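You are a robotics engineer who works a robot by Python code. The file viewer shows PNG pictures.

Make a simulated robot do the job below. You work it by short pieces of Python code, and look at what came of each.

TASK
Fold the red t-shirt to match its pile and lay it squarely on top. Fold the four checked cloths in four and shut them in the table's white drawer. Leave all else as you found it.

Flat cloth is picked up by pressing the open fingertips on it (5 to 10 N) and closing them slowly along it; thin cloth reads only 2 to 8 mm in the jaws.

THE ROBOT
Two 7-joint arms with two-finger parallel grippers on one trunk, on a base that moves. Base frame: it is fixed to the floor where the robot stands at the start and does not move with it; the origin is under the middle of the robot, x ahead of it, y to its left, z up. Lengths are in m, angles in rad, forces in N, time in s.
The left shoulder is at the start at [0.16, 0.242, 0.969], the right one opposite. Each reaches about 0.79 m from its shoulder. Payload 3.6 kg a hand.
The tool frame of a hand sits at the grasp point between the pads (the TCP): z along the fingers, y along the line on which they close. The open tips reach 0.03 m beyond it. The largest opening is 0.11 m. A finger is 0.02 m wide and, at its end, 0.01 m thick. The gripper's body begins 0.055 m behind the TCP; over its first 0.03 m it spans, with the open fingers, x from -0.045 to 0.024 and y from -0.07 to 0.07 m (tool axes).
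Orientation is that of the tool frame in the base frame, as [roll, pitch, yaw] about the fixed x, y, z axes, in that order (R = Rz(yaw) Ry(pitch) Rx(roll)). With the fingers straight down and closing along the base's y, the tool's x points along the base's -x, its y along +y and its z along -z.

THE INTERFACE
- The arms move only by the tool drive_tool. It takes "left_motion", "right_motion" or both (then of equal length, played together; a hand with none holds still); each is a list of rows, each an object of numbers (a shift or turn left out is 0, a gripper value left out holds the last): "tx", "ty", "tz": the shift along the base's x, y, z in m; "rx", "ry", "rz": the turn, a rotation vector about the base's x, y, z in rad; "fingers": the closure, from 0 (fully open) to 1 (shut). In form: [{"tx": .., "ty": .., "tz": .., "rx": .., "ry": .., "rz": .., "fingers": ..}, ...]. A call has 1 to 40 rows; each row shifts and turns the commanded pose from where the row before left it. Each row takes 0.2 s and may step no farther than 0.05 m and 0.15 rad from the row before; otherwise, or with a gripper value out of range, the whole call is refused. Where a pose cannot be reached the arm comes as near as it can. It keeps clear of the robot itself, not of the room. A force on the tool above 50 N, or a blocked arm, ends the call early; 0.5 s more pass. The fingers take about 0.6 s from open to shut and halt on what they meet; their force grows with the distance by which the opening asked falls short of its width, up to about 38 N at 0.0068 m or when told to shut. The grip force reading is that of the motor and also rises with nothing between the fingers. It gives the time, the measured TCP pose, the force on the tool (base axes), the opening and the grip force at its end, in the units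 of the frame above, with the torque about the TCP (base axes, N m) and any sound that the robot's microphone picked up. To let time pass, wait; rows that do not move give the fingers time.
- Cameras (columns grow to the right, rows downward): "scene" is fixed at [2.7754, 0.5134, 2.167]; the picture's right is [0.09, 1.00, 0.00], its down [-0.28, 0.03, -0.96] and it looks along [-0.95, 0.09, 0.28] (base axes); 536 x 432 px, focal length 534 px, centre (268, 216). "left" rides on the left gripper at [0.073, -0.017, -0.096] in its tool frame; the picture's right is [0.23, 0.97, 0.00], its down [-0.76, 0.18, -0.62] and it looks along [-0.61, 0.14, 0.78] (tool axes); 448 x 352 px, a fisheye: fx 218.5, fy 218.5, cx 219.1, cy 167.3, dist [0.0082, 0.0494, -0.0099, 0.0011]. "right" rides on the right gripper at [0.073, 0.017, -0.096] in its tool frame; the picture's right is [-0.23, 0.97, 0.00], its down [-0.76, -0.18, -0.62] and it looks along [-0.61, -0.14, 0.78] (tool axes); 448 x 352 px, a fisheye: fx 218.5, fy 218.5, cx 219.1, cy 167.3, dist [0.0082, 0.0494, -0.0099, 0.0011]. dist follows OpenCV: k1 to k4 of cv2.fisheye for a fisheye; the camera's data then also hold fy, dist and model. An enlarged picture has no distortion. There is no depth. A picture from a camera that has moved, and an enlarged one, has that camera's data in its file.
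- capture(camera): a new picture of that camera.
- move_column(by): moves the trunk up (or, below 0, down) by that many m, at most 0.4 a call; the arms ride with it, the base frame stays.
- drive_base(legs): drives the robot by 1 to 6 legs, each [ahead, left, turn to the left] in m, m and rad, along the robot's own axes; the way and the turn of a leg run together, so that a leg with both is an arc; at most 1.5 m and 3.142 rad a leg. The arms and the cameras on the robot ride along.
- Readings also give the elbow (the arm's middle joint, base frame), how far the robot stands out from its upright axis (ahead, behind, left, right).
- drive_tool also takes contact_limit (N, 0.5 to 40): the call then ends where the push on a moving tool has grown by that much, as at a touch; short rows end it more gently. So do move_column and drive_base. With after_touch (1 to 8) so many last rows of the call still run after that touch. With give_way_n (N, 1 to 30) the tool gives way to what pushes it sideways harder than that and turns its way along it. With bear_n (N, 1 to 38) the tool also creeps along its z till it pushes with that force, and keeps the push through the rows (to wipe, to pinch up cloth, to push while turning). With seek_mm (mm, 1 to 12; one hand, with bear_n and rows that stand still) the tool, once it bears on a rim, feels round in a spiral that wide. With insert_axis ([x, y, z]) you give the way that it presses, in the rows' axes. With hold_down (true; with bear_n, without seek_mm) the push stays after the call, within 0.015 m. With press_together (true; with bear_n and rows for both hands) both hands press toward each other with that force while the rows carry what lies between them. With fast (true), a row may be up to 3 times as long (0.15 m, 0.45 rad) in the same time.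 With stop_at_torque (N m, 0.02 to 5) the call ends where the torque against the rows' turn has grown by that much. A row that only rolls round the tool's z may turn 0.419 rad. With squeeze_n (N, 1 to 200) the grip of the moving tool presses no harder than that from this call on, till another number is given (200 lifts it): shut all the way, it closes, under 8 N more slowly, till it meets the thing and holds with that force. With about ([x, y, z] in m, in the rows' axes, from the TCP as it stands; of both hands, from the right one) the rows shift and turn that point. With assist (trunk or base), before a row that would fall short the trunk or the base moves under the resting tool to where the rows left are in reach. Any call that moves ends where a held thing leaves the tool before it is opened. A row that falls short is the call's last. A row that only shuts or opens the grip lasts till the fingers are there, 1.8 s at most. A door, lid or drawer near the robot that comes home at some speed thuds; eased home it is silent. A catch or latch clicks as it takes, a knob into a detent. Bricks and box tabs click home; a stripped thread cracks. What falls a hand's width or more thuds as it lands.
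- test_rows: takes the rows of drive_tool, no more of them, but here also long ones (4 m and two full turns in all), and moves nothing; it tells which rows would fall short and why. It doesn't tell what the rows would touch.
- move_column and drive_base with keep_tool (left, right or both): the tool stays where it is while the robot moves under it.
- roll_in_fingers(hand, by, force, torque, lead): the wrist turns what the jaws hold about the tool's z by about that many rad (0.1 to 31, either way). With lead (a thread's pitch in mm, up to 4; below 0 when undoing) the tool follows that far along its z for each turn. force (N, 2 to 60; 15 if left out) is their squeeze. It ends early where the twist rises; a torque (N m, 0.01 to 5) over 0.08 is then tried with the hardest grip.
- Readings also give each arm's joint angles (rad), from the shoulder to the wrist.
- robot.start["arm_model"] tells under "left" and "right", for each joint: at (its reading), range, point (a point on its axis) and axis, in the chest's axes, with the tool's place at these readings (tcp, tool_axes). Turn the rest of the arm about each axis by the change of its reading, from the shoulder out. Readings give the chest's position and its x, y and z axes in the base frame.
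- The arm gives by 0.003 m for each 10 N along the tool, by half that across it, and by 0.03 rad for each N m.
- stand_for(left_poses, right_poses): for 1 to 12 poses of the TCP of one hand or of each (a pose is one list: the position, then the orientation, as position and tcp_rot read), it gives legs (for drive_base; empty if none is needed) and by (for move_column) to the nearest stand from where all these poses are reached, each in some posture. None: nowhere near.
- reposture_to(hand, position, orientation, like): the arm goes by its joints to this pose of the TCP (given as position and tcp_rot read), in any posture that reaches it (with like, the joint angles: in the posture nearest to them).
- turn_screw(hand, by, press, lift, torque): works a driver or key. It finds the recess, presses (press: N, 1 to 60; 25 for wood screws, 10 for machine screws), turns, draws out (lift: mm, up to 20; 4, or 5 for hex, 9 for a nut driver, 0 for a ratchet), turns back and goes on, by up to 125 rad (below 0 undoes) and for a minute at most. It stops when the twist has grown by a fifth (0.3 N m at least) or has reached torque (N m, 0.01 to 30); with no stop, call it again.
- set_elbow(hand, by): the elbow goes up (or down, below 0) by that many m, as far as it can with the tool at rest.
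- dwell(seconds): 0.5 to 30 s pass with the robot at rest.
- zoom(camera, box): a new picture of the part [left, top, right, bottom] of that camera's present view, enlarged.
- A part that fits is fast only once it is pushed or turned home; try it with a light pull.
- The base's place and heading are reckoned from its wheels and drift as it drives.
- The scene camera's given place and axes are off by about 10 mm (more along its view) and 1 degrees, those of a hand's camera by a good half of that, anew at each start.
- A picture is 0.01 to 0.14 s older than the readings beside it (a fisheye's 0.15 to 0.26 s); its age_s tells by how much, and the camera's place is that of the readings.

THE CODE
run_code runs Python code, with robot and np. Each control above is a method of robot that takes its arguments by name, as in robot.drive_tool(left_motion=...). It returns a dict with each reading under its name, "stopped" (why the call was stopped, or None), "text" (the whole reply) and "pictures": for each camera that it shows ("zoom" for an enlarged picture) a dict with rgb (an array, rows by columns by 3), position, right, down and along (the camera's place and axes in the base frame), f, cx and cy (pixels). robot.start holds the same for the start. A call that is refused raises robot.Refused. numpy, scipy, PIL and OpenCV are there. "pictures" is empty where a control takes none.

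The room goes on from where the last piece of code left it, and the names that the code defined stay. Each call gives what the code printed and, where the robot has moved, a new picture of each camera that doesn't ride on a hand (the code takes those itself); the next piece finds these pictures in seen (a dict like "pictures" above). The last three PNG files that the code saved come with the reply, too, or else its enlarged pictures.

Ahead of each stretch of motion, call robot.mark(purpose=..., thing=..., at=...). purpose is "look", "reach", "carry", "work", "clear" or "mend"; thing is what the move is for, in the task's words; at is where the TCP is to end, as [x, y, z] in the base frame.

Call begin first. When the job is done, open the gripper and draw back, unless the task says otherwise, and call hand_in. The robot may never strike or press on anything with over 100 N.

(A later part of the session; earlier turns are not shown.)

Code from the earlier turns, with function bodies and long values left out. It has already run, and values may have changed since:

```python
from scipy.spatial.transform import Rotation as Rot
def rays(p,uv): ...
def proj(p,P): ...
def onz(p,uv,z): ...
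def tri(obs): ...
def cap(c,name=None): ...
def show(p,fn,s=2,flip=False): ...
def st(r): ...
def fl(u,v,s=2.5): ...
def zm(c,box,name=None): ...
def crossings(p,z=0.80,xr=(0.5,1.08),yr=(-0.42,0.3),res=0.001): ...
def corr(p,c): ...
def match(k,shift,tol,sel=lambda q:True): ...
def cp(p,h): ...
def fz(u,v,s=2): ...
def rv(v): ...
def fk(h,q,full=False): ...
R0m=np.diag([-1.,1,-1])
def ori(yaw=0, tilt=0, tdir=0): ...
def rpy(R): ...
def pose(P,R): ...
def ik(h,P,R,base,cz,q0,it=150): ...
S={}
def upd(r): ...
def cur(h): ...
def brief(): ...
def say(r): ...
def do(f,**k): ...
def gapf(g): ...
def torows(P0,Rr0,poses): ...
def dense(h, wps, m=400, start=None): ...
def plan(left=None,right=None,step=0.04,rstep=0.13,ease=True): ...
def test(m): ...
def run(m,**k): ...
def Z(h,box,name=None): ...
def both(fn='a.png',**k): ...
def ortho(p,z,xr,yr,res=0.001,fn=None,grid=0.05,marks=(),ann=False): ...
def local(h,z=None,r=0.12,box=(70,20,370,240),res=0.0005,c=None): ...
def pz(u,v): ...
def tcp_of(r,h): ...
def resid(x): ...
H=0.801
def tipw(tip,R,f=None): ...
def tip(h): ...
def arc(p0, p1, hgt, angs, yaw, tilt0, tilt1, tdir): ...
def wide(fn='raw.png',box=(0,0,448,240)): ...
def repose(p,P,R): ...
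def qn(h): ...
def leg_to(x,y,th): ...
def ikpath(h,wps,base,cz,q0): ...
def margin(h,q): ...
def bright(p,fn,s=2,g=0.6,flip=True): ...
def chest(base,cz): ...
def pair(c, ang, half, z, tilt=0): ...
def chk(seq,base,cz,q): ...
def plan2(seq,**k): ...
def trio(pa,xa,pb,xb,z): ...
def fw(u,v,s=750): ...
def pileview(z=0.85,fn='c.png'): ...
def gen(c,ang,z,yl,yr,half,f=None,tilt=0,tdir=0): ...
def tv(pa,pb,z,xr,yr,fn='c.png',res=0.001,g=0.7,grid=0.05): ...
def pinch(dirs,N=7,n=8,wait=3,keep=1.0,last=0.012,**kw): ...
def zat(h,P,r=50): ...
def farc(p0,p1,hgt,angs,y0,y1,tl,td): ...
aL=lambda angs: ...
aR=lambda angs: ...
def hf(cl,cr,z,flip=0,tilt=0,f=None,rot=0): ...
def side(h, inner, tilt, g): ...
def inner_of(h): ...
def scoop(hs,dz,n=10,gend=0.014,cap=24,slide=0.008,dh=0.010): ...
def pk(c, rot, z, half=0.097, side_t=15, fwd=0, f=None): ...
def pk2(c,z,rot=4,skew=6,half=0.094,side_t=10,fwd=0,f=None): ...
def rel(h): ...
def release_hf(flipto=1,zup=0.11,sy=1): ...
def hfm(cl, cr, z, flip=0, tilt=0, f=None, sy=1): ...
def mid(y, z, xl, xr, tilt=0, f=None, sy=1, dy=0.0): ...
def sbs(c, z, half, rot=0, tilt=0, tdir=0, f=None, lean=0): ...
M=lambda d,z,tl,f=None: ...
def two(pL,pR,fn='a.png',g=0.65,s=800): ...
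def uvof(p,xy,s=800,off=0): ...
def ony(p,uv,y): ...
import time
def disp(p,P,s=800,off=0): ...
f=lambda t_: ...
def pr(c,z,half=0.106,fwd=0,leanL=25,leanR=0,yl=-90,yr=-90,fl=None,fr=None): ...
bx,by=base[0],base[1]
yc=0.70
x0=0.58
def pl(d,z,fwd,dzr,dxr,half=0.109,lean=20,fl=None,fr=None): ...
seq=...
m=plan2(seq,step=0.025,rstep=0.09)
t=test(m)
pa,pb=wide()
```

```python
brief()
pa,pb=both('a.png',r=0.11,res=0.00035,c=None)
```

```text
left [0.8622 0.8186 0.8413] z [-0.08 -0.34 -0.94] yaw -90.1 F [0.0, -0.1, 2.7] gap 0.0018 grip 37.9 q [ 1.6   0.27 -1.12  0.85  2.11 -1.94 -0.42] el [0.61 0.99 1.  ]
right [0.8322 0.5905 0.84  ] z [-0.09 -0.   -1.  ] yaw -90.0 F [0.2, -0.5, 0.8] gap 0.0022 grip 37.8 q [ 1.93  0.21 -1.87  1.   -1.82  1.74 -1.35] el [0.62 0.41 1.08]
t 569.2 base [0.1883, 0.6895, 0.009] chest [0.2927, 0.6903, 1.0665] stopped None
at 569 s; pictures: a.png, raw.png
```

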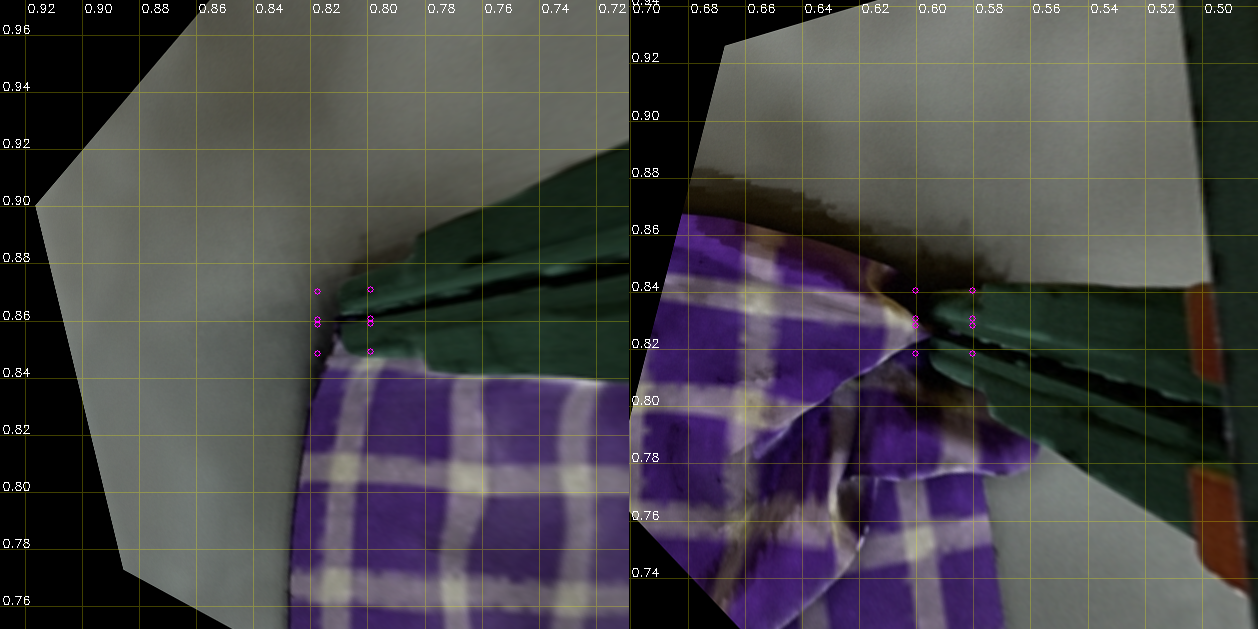

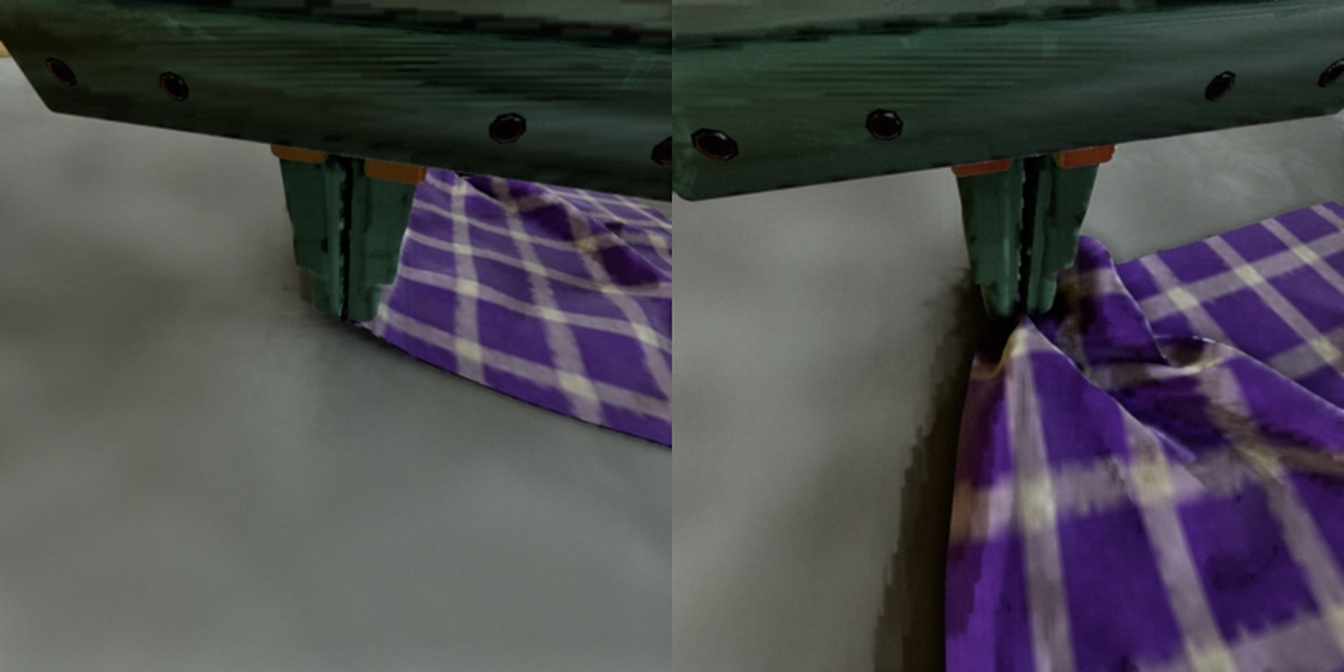

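```python
m=plan(right=[tipw([0.85,0.588,H+0.014],ori(-90,0,0)),tipw([0.872,0.586,H+0.011],ori(-90,3,0))],step=0.012); t=test(m)
if 'every row' in t['text']: run(m); brief()
time.sleep(1); pa,pb=wide()
tv(pa,pb,H,(0.5,0.95),(0.45,0.95),'c.png',res=0.0007)
```

```text
5 rows: every row is in reach
right joints allow a turn about the tool's z of: [4.538, -1.571]
left [0.8625 0.8187 0.8414] z [-0.08 -0.34 -0.94] yaw -90.1 F [0.1, 0.0, 2.6] gap 0.0018 grip 38.2 q [ 1.6   0.27 -1.12  0.84  2.11 -1.94 -0.42] el [0.61 0.99 1.  ]
right [0.8711 0.5865 0.8418] z [ 0.05  0.   -1.  ] yaw -90.0 F [-0.2, -0.3, 1.1] gap 0.0021 grip 38.2 q [ 1.92  0.18 -1.86  0.9  -1.86  1.63 -1.35] el [0.62 0.43 1.08]
t 570.6 base [0.1883, 0.6895, 0.009] chest [0.2927, 0.6903, 1.0665] stopped None
at 571 s; pictures: scene, raw.png, c.png
```

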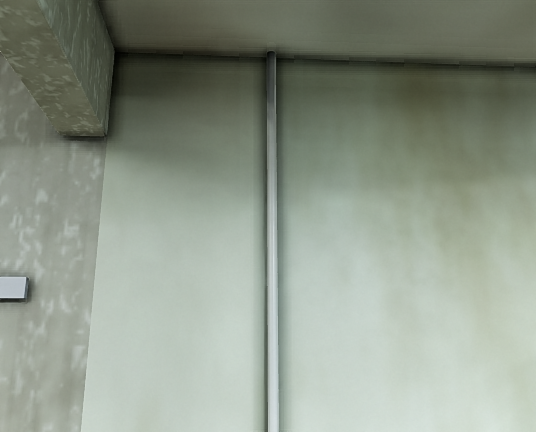

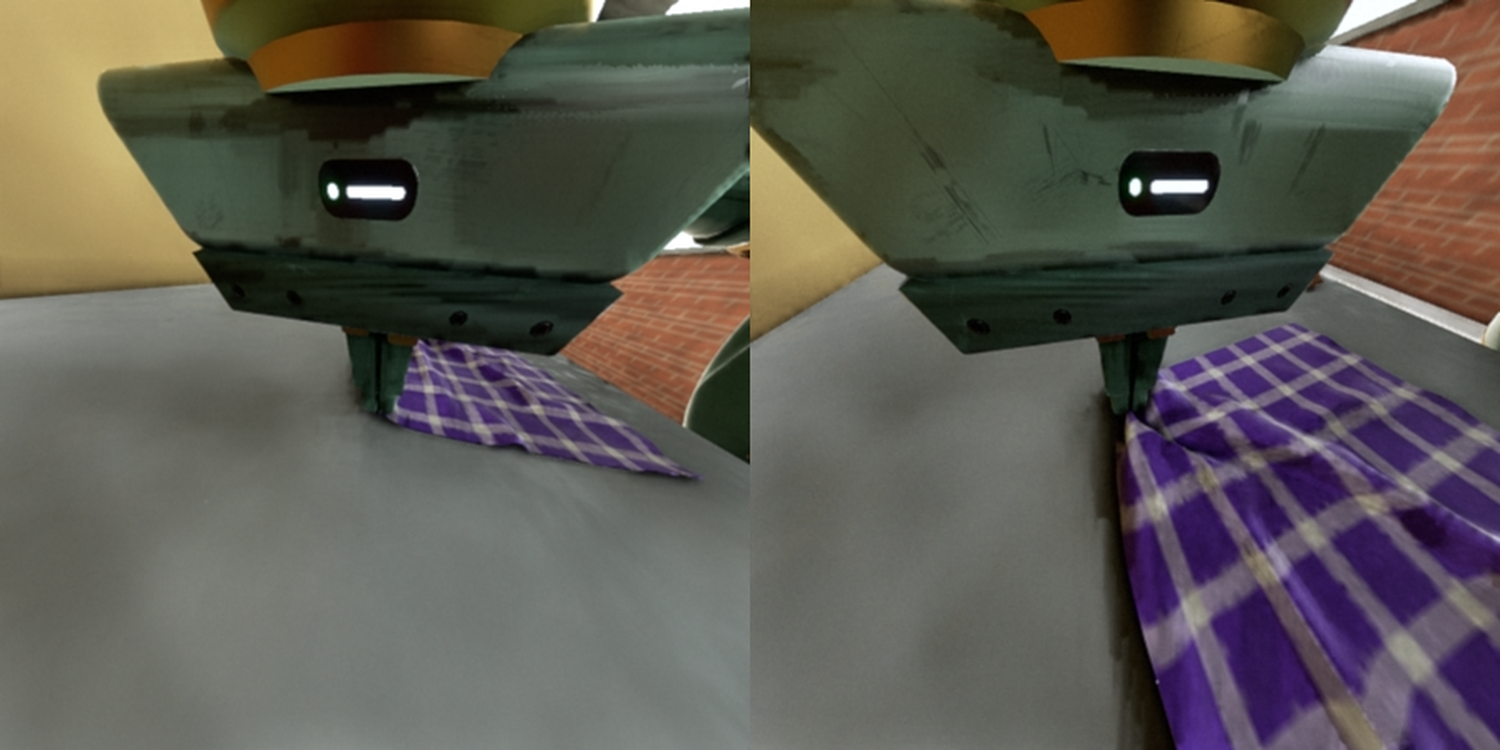

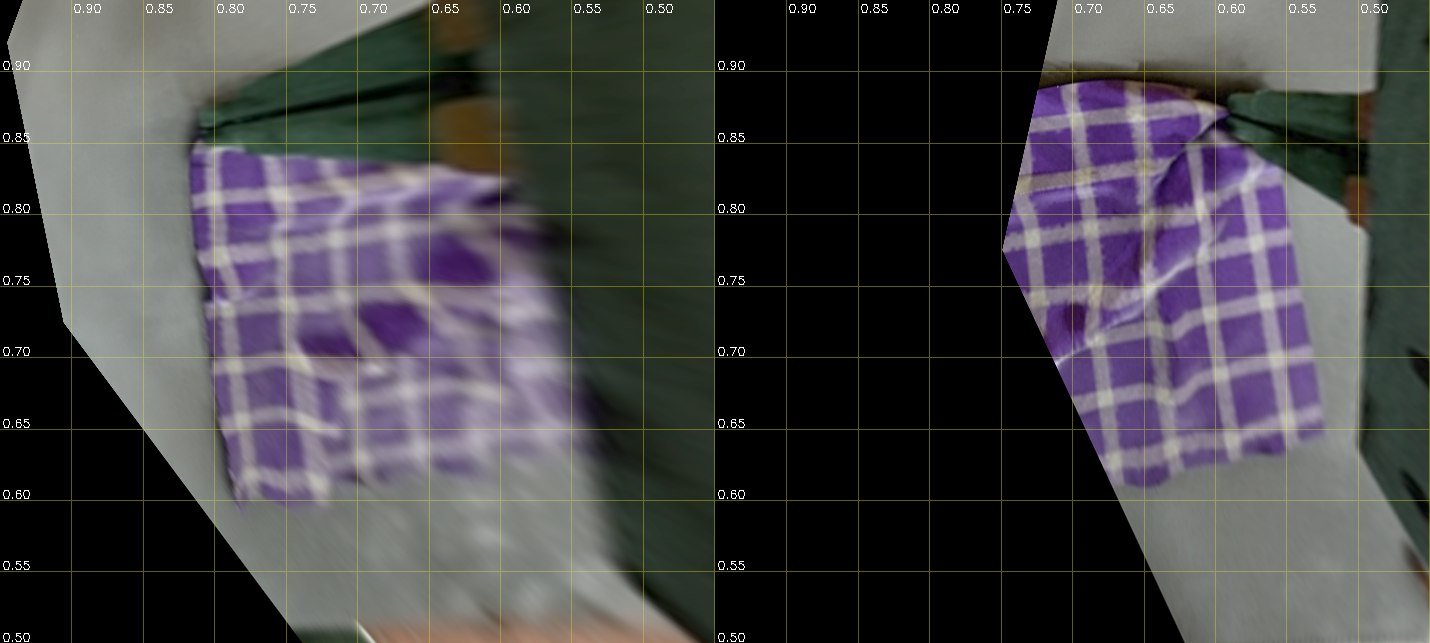

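```python
robot.mark(purpose='clear',thing='purple checked cloth',at=[0.80,0.62,H+0.22])
L=[tipw([0.866,0.812,H+0.014],ori(-90,20,-90),gapf(0.02)),tipw([0.872,0.818,H+0.04],ori(-90,18,-80),gapf(0.03)),tipw([0.80,0.82,H+0.14],ori(-70,10,-60),gapf(0.05)),tipw([0.66,0.72,H+0.20],ori(-35,5,0),gapf(0.055))]
R_=[tipw([0.882,0.586,H+0.013],ori(-90,6,0),gapf(0.032)),tipw([0.884,0.586,H+0.045],ori(-90,8,0),gapf(0.04)),tipw([0.85,0.57,H+0.14],ori(-130,8,0),gapf(0.05)),tipw([0.80,0.53,H+0.20],ori(-205,5,0),gapf(0.055))]
m1=plan(left=L[:2],right=R_[:2],step=0.008,ease=False)
m=plan(left=L,right=R_,step=0.03); t=test(m)
if 'every row' in t['text']:
    # open slowly first, then flow on
    g=lambda h,dx,f:[dict(tx=dx/3,fingers=gapf(f*(i+1)/3)) for i in range(3)]
    do('drive_tool',left_motion=g('left',0.005,0.02)+[dict(tx=0.003,ty=0.003,tz=0.008),dict(tx=0.003,ty=0.004,tz=0.018)],right_motion=g('right',0.01,0.032)+[dict(tx=0.002,tz=0.01,fingers=gapf(0.038)),dict(tz=0.02)])
    run(plan(left=L[2:],right=R_[2:],step=0.035,rstep=0.145)); brief()
time.sleep(1); pa,pb=wide()
tv(pa,pb,H,(0.5,0.95),(0.45,0.95),'c.png',res=0.0007)
```

```text
19 rows: every row is in reach
left joints allow a turn about the tool's z of: [2.618, -3.665] | right joints allow a turn about the tool's z of: [4.538, -1.571]
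left joints allow a turn about the tool's z of: [5.061, -2.094] | right joints allow a turn about the tool's z of: [2.793, -3.665]
left [0.6577 0.7203 1.0307] z [ 0.09  0.   -1.  ] yaw -34.6 F [0.6, 0.0, 0.2] gap 0.0538 grip 0.0 q [ 2.32  0.31 -1.59  1.78  2.58 -1.95  1.48] el [0.58 1.   1.2 ]
right [0.7978 0.5295 1.0307] z [ 0.08 -0.   -1.  ] yaw 155.1 F [0.4, 0.2, -0.3] gap 0.0531 grip 0.0 q [ 2.26  0.5  -1.71  1.38 -1.96  2.02  0.64] el [0.58 0.33 1.17]
t 575.5 base [0.1883, 0.6895, 0.009] chest [0.2929, 0.6903, 1.0664] stopped None
at 575 s; pictures: scene, raw.png, c.png
```

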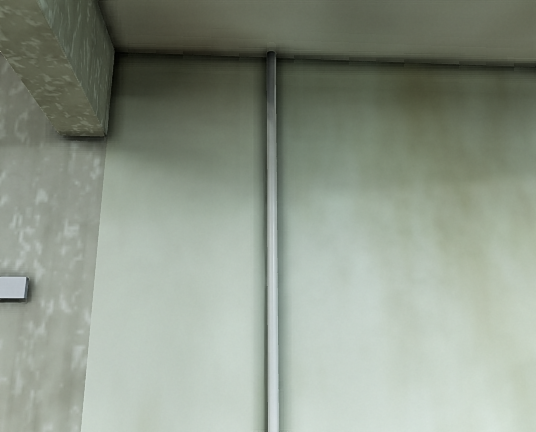

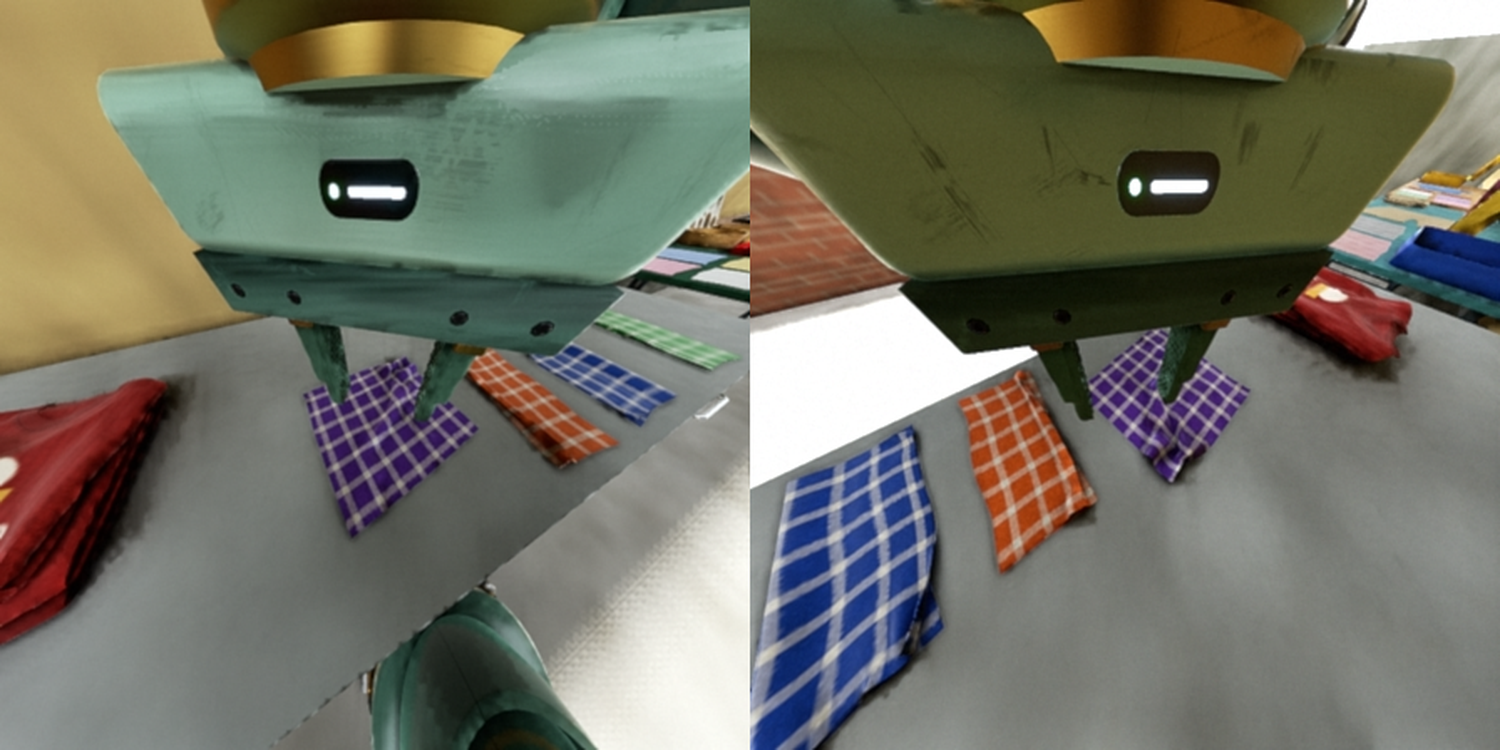

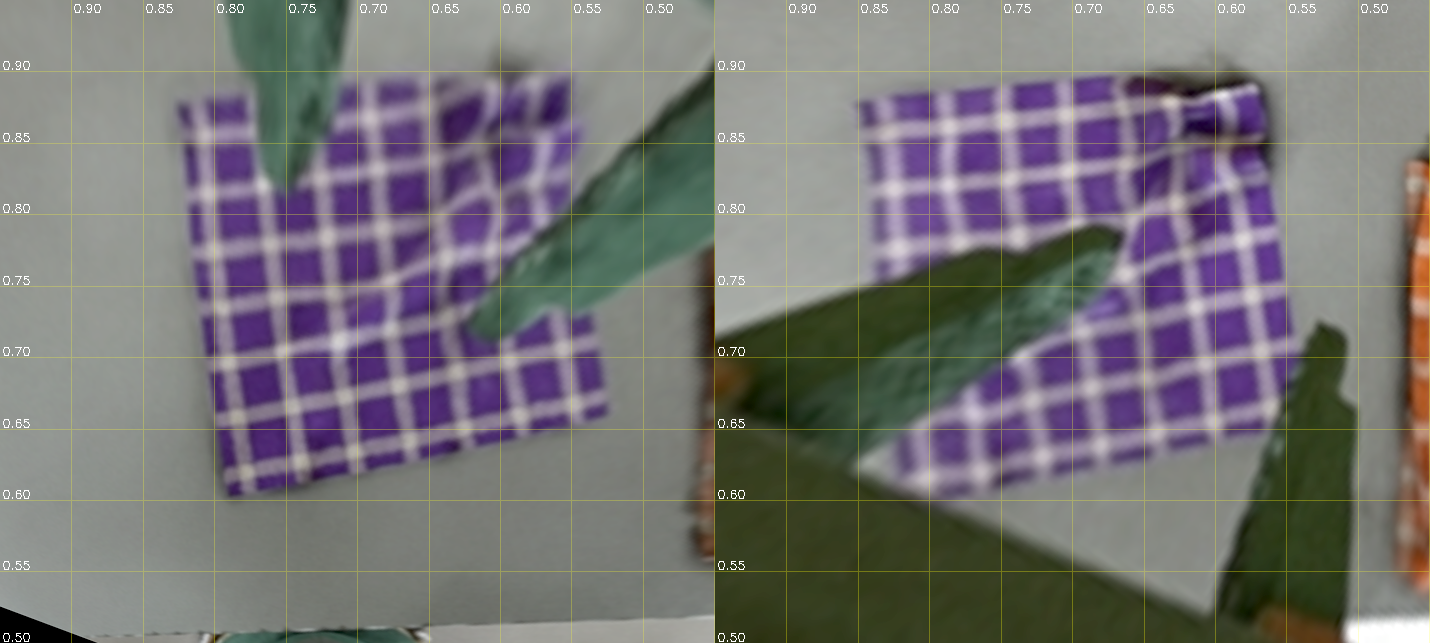

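```python
pL=zat('left',[0.86,0.60,H],r=35); pR=zat('right',[0.86,0.60,H],r=35); two(pL,pR,g=0.55,s=700)
pa=zat('left',[0.75,0.68,H],r=70); pb=zat('right',[0.76,0.68,H],r=62)
tv(pa,pb,H,(0.57,0.93),(0.5,0.88),'c.png',res=0.00055,grid=0.02)
```

```text
at 575 s; pictures: a.png, c.png
```

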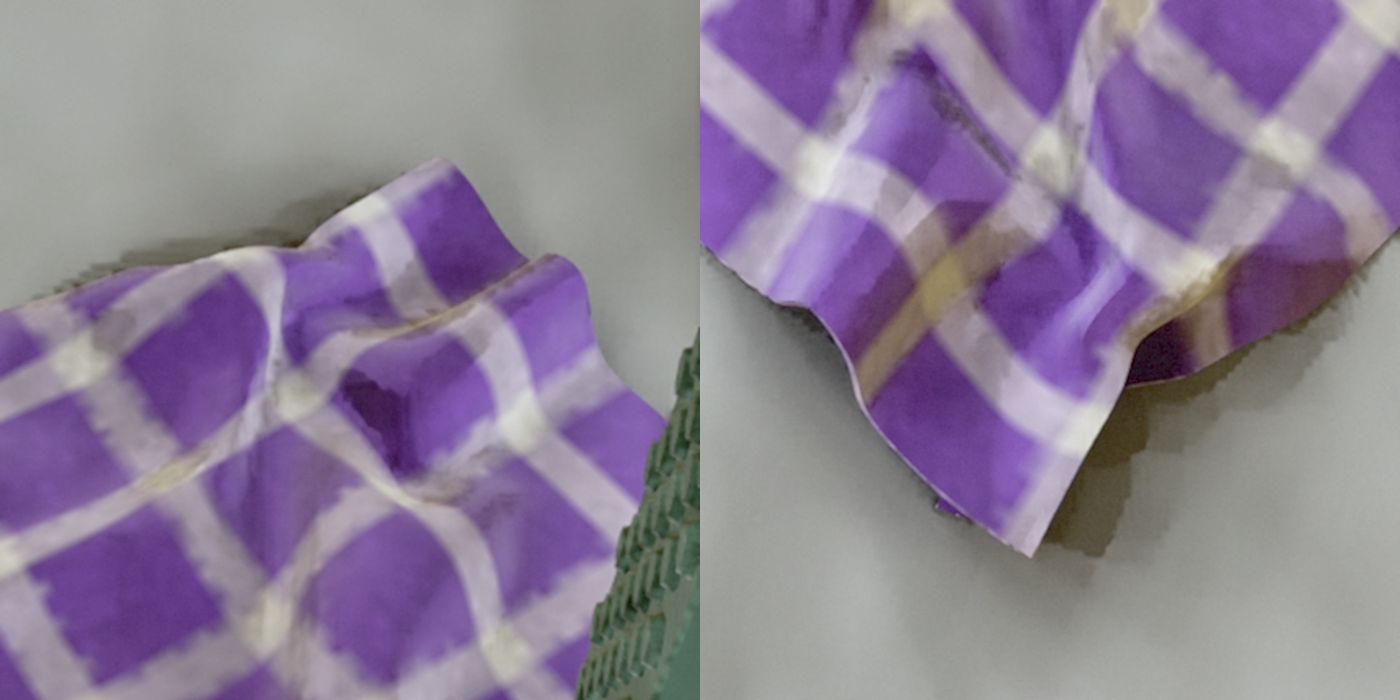

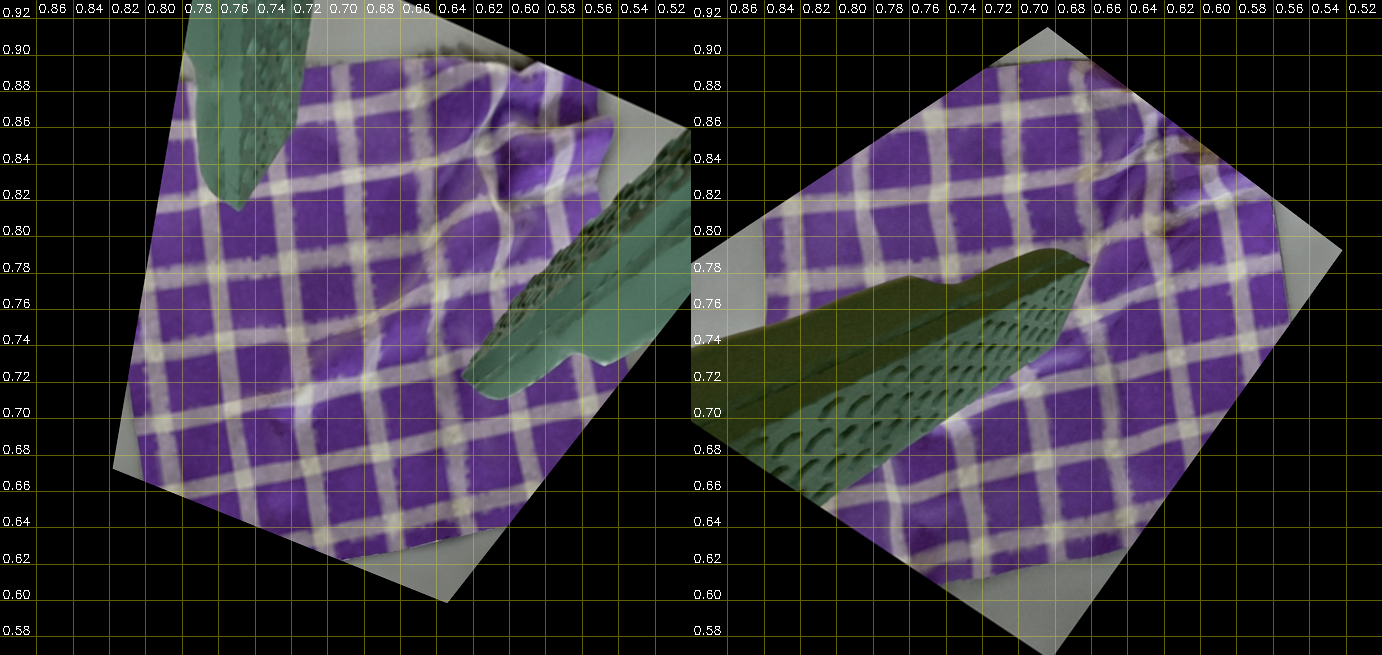

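```python
def midr(c,z,half,rot,d=0,tilt=0,f=None):
    a=np.radians(rot); u=np.array([np.cos(a),np.sin(a)]); n=np.array([-u[1],u[0]]); c=np.array(c,float)+d*n
    return (tipw([*(c-half*u),z],ori(rot,tilt,rot-90),f),tipw([*(c+half*u),z],ori(180+rot,tilt,rot-90),f))
c=(0.759,0.682); rot=8.5; hf_=0.112
q={h:S[h+'_joint angles'] for h in('left','right')}; cz=S['chest position'][2]
def foldseq(c,rot,hf_): return [midr(c,H+0.125,hf_,rot),midr(c,H+0.106,hf_,rot,0.035,10),midr(c,H+0.078,hf_,rot,0.08,20),midr(c,H+0.044,hf_,rot,0.12,30),midr(c,H+0.015,hf_,rot,0.145,40)]
print(S['stands out'])
for b in((0.24,0.66,0.5),(0.24,0.64,0.6),(0.22,0.68,0.4),(0.19,0.69,0.3)):
    print(b); chk([midr(c,H+0.1,hf_,rot),midr(c,H+0.006,hf_,rot)]+foldseq(c,rot,hf_),b,cz,q)
```

```text
[0.68, 0.32, 0.36, 0.43]
(0.24, 0.66, 0.5)
   left [(0.001, 0.02), (0.002, 0.02), (0.001, 0.02), (0.0, 0.25), (0.0, 0.5), (0.0, 0.57), (0.0, 0.56)] [ 1.48  0.47 -1.39  1.96  1.96 -1.28  1.37]
   right [(0.0, 0.79), (0.0, 0.78), (0.0, 0.78), (0.0, 0.7), (0.0, 0.61), (0.0, 0.44), (0.002, 0.05)] [ 1.8  -0.35 -2.42  0.19 -2.16  2.42 -0.12]
(0.24, 0.64, 0.6)
   left [(0.018, 0.02), (0.018, 0.02), (0.017, 0.02), (0.0, 0.18), (0.0, 0.42), (0.0, 0.63), (0.0, 0.68)] [ 1.52  0.37 -1.42  1.83  2.05 -1.3   1.25]
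   right [(0.0, 0.77), (0.0, 0.76), (0.0, 0.76), (0.0, 0.69), (0.0, 0.6), (0.0, 0.48), (0.0, 0.25)] [ 1.9  -0.14 -2.31  0.53 -2.13  2.36  0.12]
(0.22, 0.68, 0.4)
   left [(0.0, 0.05), (0.0, 0.02), (0.0, 0.05), (0.0, 0.29), (0.0, 0.55), (0.0, 0.55), (0.0, 0.53)] [ 1.61  0.55 -1.54  1.99  1.94 -1.08  1.38]
   right [(0.0, 0.79), (0.0, 0.79), (0.0, 0.79), (0.0, 0.7), (0.0, 0.58), (0.0, 0.25), (0.022, 0.02)] [ 1.77 -0.38 -1.98  0.2  -2.63  2.42 -0.15]
(0.19, 0.69, 0.3)
   left [(0.0, 0.12), (0.0, 0.09), (0.0, 0.12), (0.0, 0.36), (0.0, 0.62), (0.0, 0.57), (0.0, 0.54)] [ 1.64  0.62 -1.56  1.97  1.94 -1.04  1.37]
   right [(0.0, 0.78), (0.0, 0.79), (0.0, 0.77), (0.0, 0.62), (0.0, 0.3), (0.023, 0.02), (0.056, 0.02)] [ 1.76 -0.38 -1.73  0.29 -2.84  2.36 -0.13]
at 575 s; pictures: none, as the robot has not moved
```

```python
def midr(c,z,half,rot,d=0,tilt=0,f=None,ll=0,lr=0):
    a=np.radians(rot); u=np.array([np.cos(a),np.sin(a)]); n=np.array([-u[1],u[0]]); c=np.array(c,float)+d*n
    T=ori(0,tilt,rot-90)@R0m.T
    return (tipw([*(c-half*u),z],T@ori(rot,ll,rot),f),tipw([*(c+half*u),z],T@ori(180+rot,lr,rot),f))
for b in((0.25,0.70,0.5),(0.25,0.72,0.45),(0.25,0.74,0.35),(0.25,0.76,0.25),(0.27,0.72,0.35)):
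    print(b); chk([midr(c,H+0.1,hf_,rot),midr(c,H+0.006,hf_,rot)]+foldseq(c,rot,hf_),b,cz,q)
```

```text
(0.25, 0.7, 0.5)
   left [(0.03, 0.02), (0.031, 0.02), (0.029, 0.02), (0.0, 0.14), (0.0, 0.39), (0.0, 0.55), (0.0, 0.52)] [ 1.55  0.4  -1.51  2.    1.87 -1.15  1.47]
   right [(0.0, 0.77), (0.0, 0.75), (0.0, 0.75), (0.0, 0.7), (0.0, 0.62), (0.0, 0.51), (0.0, 0.35)] [ 1.98 -0.05 -2.22  0.88 -2.14  2.28  0.32]
(0.25, 0.72, 0.45)
   left [(0.031, 0.02), (0.031, 0.02), (0.03, 0.02), (0.0, 0.14), (0.0, 0.4), (0.0, 0.52), (0.0, 0.47)] [ 1.56  0.41 -1.52  2.05  1.8  -1.12  1.56]
   right [(0.0, 0.77), (0.0, 0.76), (0.0, 0.75), (0.0, 0.7), (0.0, 0.62), (0.0, 0.51), (0.0, 0.33)] [ 1.99 -0.07 -2.22  0.9  -2.14  2.27  0.32]
(0.25, 0.74, 0.35)
   left [(0.016, 0.02), (0.016, 0.02), (0.015, 0.02), (0.0, 0.2), (0.0, 0.46), (0.0, 0.43), (0.0, 0.37)] [ 1.53  0.49 -1.5   2.14  1.7  -1.13  1.7 ]
   right [(0.0, 0.79), (0.0, 0.78), (0.0, 0.78), (0.0, 0.71), (0.0, 0.62), (0.0, 0.46), (0.0, 0.19)] [ 1.97 -0.21 -2.24  0.77 -2.13  2.26  0.24]
(0.25, 0.76, 0.25)
   left [(0.001, 0.02), (0.001, 0.02), (0.0, 0.02), (0.0, 0.26), (0.0, 0.51), (0.0, 0.35), (0.0, 0.28)] [ 1.44  0.56 -1.42  2.23  1.61 -1.2   1.84]
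   right [(0.0, 0.8), (0.0, 0.79), (0.0, 0.8), (0.0, 0.72), (0.0, 0.61), (0.0, 0.34), (0.0, 0.05)] [ 1.93 -0.35 -2.28  0.61 -2.13  2.26  0.12]
(0.27, 0.72, 0.35)
   left [(0.0, 0.03), (0.0, 0.02), (0.0, 0.04), (0.0, 0.27), (0.0, 0.49), (0.0, 0.33), (0.0, 0.28)] [ 1.36  0.56 -1.34  2.23  1.71 -1.29  1.72]
   right [(0.0, 0.81), (0.0, 0.79), (0.0, 0.79), (0.0, 0.73), (0.0, 0.64), (0.0, 0.41), (0.0, 0.13)] [ 1.96 -0.27 -2.25  0.75 -2.1   2.28  0.25]
at 575 s; pictures: none, as the robot has not moved
```

```python
for b in((0.24,0.68,0.45),(0.25,0.72,0.35)):
  for ll,yo in((0,0),(10,0),(-10,0),(0,-10),(10,-10)):
    a_=midr(c,H+0.006,hf_,rot,ll=ll)[0]; w=(a_[0],rv([0,0,np.radians(yo)])@a_[1],None)
    o=ikpath('left',[w],b,cz,q['left'])[0]; print(b,ll,yo,round(o[0],3),round(margin('left',o[1]),2),o[1].round(2))
r=robot.stand_for(left_poses=[[*s_[0][0],*Rot.from_matrix(s_[0][1]).as_euler('xyz')] for s_ in [midr(c,H+0.006,hf_,rot)]+foldseq(c,rot,hf_)],right_poses=[[*s_[1][0],*Rot.from_matrix(s_[1][1]).as_euler('xyz')] for s_ in [midr(c,H+0.006,hf_,rot)]+foldseq(c,rot,hf_)]); print(r['text'])
```

```text
(0.24, 0.68, 0.45) 0 0 0.002 0.02 [ 1.72 -0.38 -1.57  1.41  2.07 -1.95  2.13]
(0.24, 0.68, 0.45) 10 0 0.0 0.02 [ 1.85 -0.38 -1.68  1.55  1.94 -1.77  2.2 ]
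(0.24, 0.68, 0.45) -10 0 0.009 0.02 [ 1.72 -0.38 -1.57  1.29  2.25 -1.96  2.01]
(0.24, 0.68, 0.45) 0 -10 0.002 0.02 [ 1.72 -0.38 -1.57  1.41  2.07 -1.95  1.95]
(0.24, 0.68, 0.45) 10 -10 0.0 0.02 [ 1.98 -0.38 -1.77  1.57  1.97 -1.57  1.96]
(0.25, 0.72, 0.35) 0 0 0.0 0.02 [ 1.77 -0.38 -1.61  1.44  2.09 -1.88  2.22]
(0.25, 0.72, 0.35) 10 0 0.0 0.02 [ 1.73 -0.38 -1.61  1.56  1.92 -1.97  2.39]
(0.25, 0.72, 0.35) -10 0 0.004 0.02 [ 1.72 -0.38 -1.57  1.3   2.24 -1.94  2.12]
(0.25, 0.72, 0.35) 0 -10 0.0 0.02 [ 1.77 -0.38 -1.61  1.44  2.09 -1.88  2.05]
(0.25, 0.72, 0.35) 10 -10 0.0 0.02 [ 1.93 -0.38 -1.73  1.59  1.96 -1.66  2.11]
legs: None
by: None
at 575 s; pictures: scene
```

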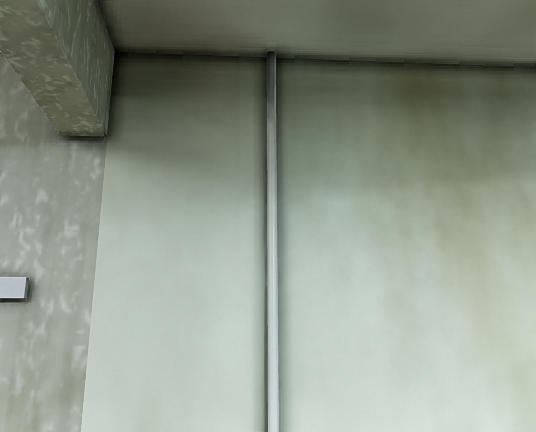

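```python
c2=(0.705,0.655)
for b in((0.24,0.62,0.48),(0.24,0.63,0.43),(0.24,0.61,0.45)):
    print(b); chk([midr(c,H+0.1,hf_,rot),midr(c,H+0.006,hf_,rot),midr(c,H+0.1,hf_,rot)]+foldseq(c2,0,hf_),b,cz,q)
```

```text
(0.24, 0.62, 0.48)
   left [(0.0, 0.16), (0.0, 0.12), (0.0, 0.16), (0.0, 0.19), (0.0, 0.41), (0.0, 0.49), (0.0, 0.45), (0.0, 0.49)] [ 1.55  0.62 -1.47  2.02  2.13 -1.27  1.14]
   right [(0.0, 0.81), (0.0, 0.8), (0.0, 0.81), (0.0, 0.7), (0.0, 0.75), (0.0, 0.65), (0.0, 0.43), (0.001, 0.02)] [ 1.8  -0.38 -2.44  0.21 -2.15  2.55 -0.05]
(0.24, 0.63, 0.43)
   left [(0.0, 0.19), (0.0, 0.15), (0.0, 0.19), (0.0, 0.21), (0.0, 0.44), (0.0, 0.44), (0.0, 0.4), (0.0, 0.43)] [ 1.56  0.68 -1.49  2.08  2.09 -1.22  1.18]
   right [(0.0, 0.82), (0.0, 0.81), (0.0, 0.81), (0.0, 0.73), (0.0, 0.76), (0.0, 0.65), (0.0, 0.36), (0.006, 0.02)] [ 1.77 -0.38 -1.98  0.24 -2.7   2.65 -0.12]
(0.24, 0.61, 0.45)
   left [(0.0, 0.22), (0.0, 0.19), (0.0, 0.22), (0.0, 0.25), (0.0, 0.48), (0.0, 0.44), (0.0, 0.42), (0.0, 0.47)] [ 1.55  0.69 -1.46  2.05  2.15 -1.26  1.12]
   right [(0.0, 0.82), (0.0, 0.81), (0.0, 0.82), (0.0, 0.76), (0.0, 0.76), (0.0, 0.64), (0.0, 0.32), (0.015, 0.02)] [ 1.76 -0.38 -1.85  0.23 -2.84  2.67 -0.13]
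at 575 s; pictures: none, as the robot has not moved
```

```python
robot.mark(purpose='reach',thing='purple checked cloth, middles of two edges',at=[0.759,0.682,H+0.036])
do('drive_base',legs=[leg_to(0.24,0.63,0.49)]); brief()
m=plan2([midr(c,H+0.10,hf_,rot,f=gapf(0.055))],step=0.035,rstep=0.14); t=test(m)
if 'every row' in t['text']: run(m); brief()
time.sleep(0.5); pa,pb=wide()
tv(pa,pb,H,(0.57,0.93),(0.5,0.88),'c.png',res=0.00055,grid=0.02)
```

```text
left [0.6371 0.8844 1.0307] z [ 0.07  0.04 -1.  ] yaw -5.8 F [0.5, 0.0, 0.3] gap 0.0538 grip 0.1 q [ 2.31  0.31 -1.59  1.77  2.58 -1.95  1.48] el [0.43 1.1  1.2 ]
right [0.8516 0.7853 1.0306] z [ 0.07  0.04 -1.  ] yaw -176.0 F [0.8, -0.3, -0.4] gap 0.0531 grip 0.1 q [ 2.26  0.5  -1.71  1.38 -1.96  2.02  0.64] el [0.76 0.5  1.17]
t 577.5 base [0.2471, 0.6299, 0.514] chest [0.3319, 0.6816, 1.0664] stopped None
8 rows: every row is in reach
left joints allow a turn about the tool's z of: [5.585, -1.396] | right joints allow a turn about the tool's z of: [2.793, -3.491]
left [0.6481 0.665  0.9315] z [ 0.  0. -1.] yaw 8.5 F [0.2, 0.4, 0.3] gap 0.0538 grip 0.1 q [ 2.22 -0.32 -1.68  1.47  2.45 -1.67  1.88] el [0.52 0.92 1.16]
right [0.8694 0.6974 0.9319] z [ 0. -0. -1.] yaw -171.7 F [0.6, -0.5, -0.3] gap 0.0531 grip 0.0 q [ 2.12  0.76 -1.77  1.59 -1.99  1.89  0.56] el [0.77 0.43 1.12]
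t 579.6 base [0.247, 0.63, 0.514] chest [0.3314, 0.6815, 1.0666] stopped None
at 580 s; pictures: scene, raw.png, c.png
```

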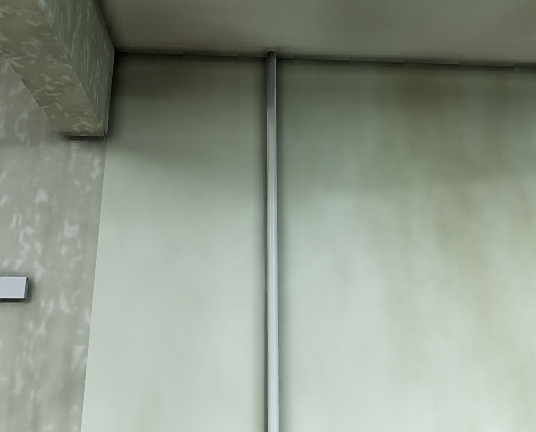

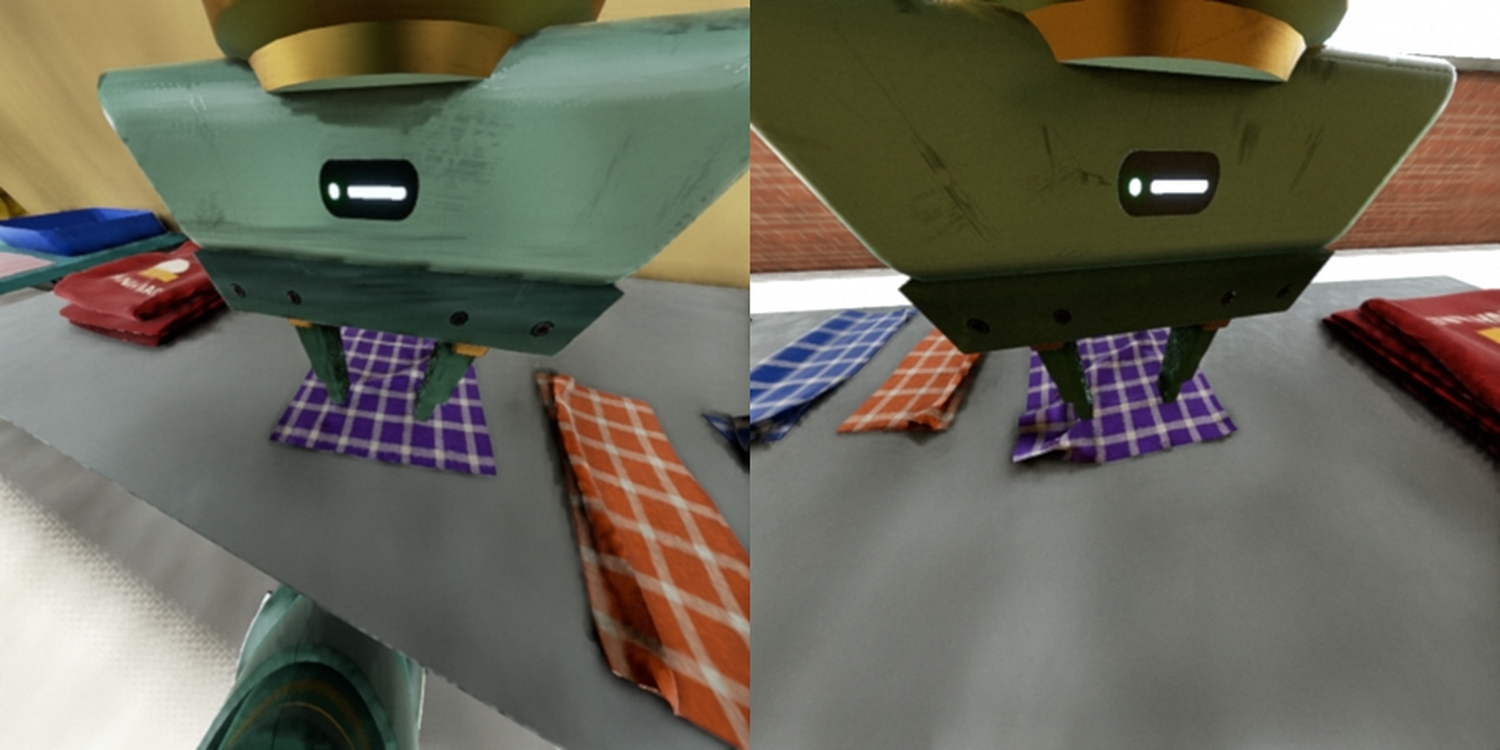

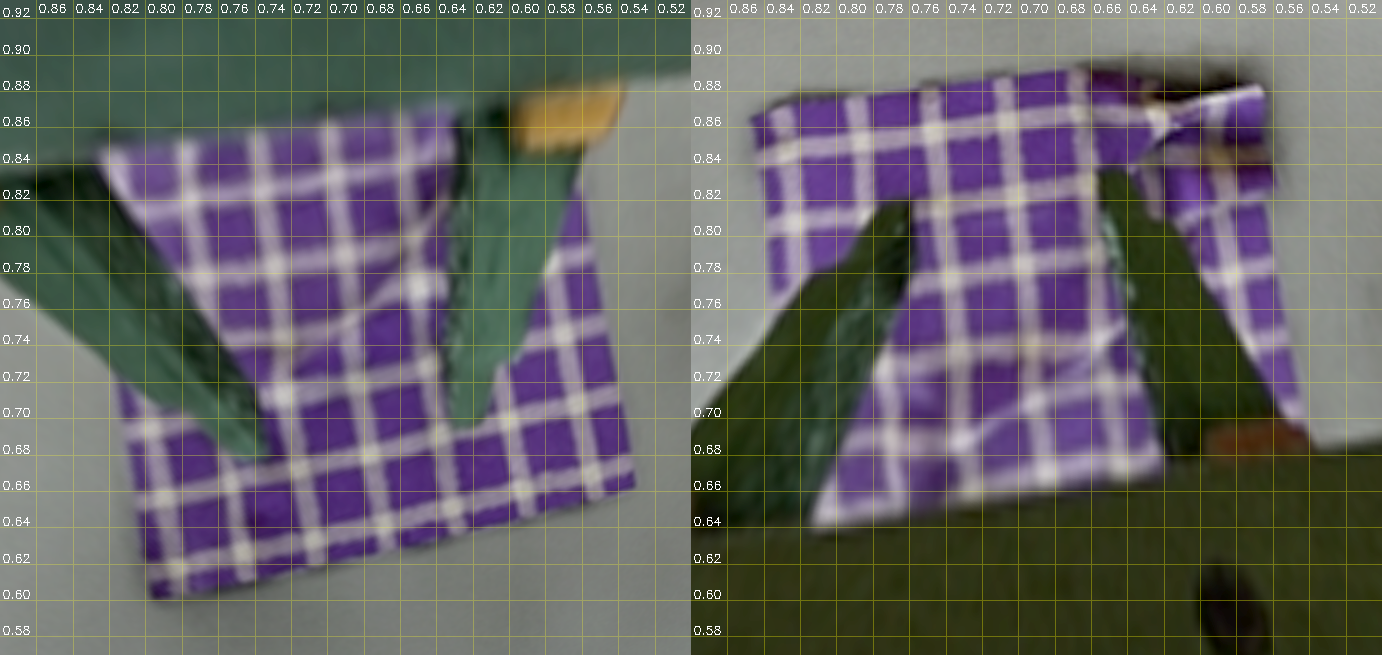

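```python
m=plan(left=[tipw([0.652,0.668,H+0.03],ori(11),None),tipw([0.652,0.668,H+0.006],ori(11),None)],right=[tipw([0.866,0.699,H+0.03],ori(187),None),tipw([0.866,0.699,H+0.006],ori(187),None)],step=0.025); t=test(m)
if 'every row' in t['text']:
    run(m)
    pa,pb=both('a.png',r=0.09,res=0.0003)
    r=pinch({'left':None,'right':None},N=6,n=9,wait=2); brief()
```

```text
5 rows: every row is in reach
left joints allow a turn about the tool's z of: [5.411, -1.222] | right joints allow a turn about the tool's z of: [2.618, -3.665]
left joints allow a turn about the tool's z of: [5.411, -1.222] | right joints allow a turn about the tool's z of: [2.618, -3.665]
left [0.6513 0.6674 0.8335] z [-0.01 -0.01 -1.  ] yaw 11.1 F [-0.3, 0.8, 6.3] gap 0.0022 grip 38.0 q [ 2.03 -0.35 -1.84  1.47  2.22 -1.49  1.88] el [0.54 0.92 1.1 ]
right [0.8656 0.6996 0.8362] z [ 0.  0. -1.] yaw -172.8 F [0.3, 0.4, 4.8] gap 0.0022 grip 38.2 q [ 1.91  0.77 -1.76  1.62 -2.05  1.7   0.71] el [0.78 0.43 1.07]
t 585.6 base [0.247, 0.63, 0.514] chest [0.3306, 0.6811, 1.0667] stopped None
at 586 s; pictures: scene, a.png, raw.png
```

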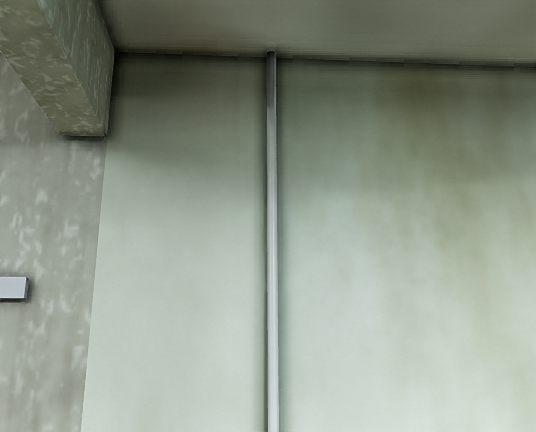

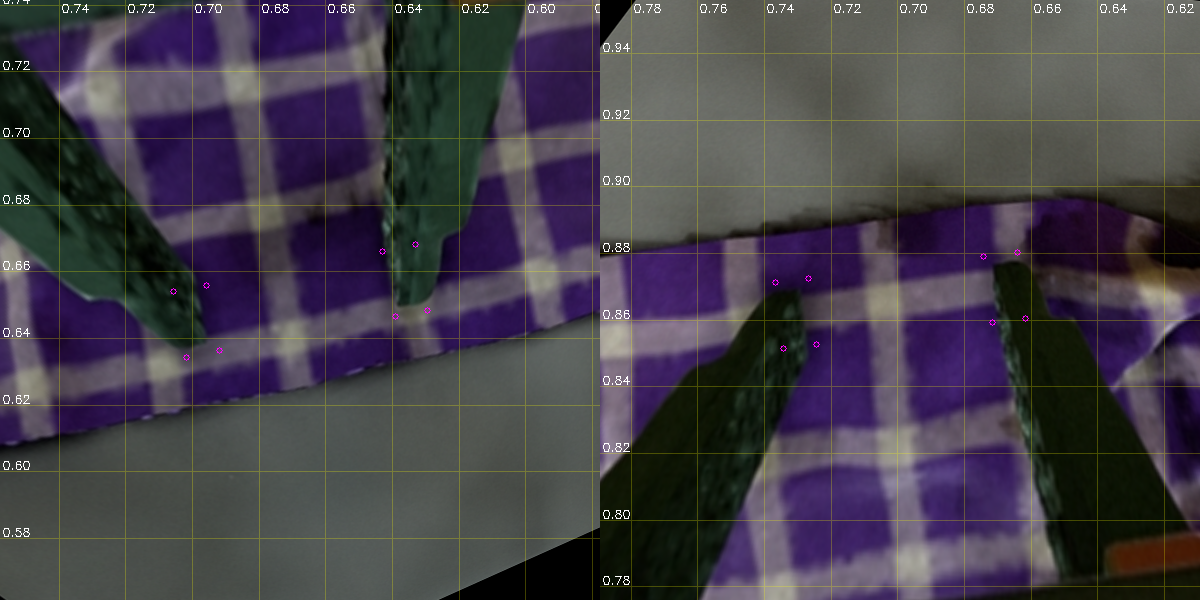

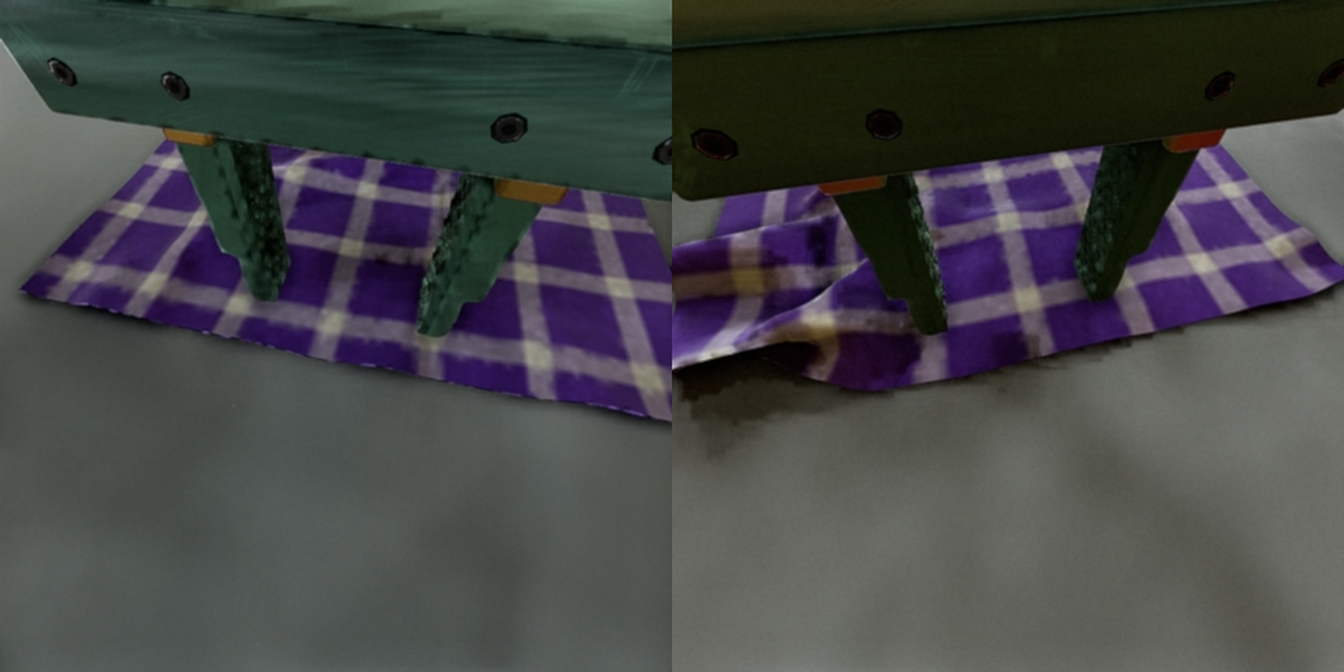

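```python
robot.mark(purpose='work',thing='purple checked cloth, first fold',at=[0.705,0.79,H+0.04])
c2=(0.705,0.645); hf_=0.1115
lift=[midr((0.758,0.683),H+0.06,0.110,8),midr((0.74,0.672),H+0.125,hf_,5),midr(c2,H+0.135,hf_,0)]
lay=[midr(c2,H+0.106,hf_,0,0.035,10),midr(c2,H+0.078,hf_,0,0.08,20),midr(c2,H+0.044,hf_,0,0.12,30),midr(c2,H+0.015,hf_,0,0.145,39)]
t=test(plan2(lift+lay,step=0.025))
if 'every row' in t['text']: run(plan2(lift,step=0.025)); brief()
time.sleep(1.5); pa,pb=wide(box=(70,20,370,240))
```

```text
17 rows: every row is in reach
left joints allow a turn about the tool's z of: [5.585, -1.571] | right joints allow a turn about the tool's z of: [2.793, -3.84]
left [0.5937 0.6453 0.9634] z [ 0.01  0.   -1.  ] yaw -0.0 F [0.4, 0.2, -0.1] gap 0.0022 grip 37.7 q [ 2.33 -0.31 -1.59  1.63  2.52 -1.67  1.88] el [0.51 0.92 1.19]
right [0.8171 0.6447 0.963 ] z [-0.  0. -1.] yaw -179.8 F [0.7, -0.3, -0.2] gap 0.0022 grip 38.3 q [ 2.2   0.96 -1.72  1.89 -2.    2.01  0.76] el [0.75 0.36 1.13]
t 588.3 base [0.247, 0.6299, 0.514] chest [0.3314, 0.6814, 1.0665] stopped None
at 589 s; pictures: scene, raw.png
```

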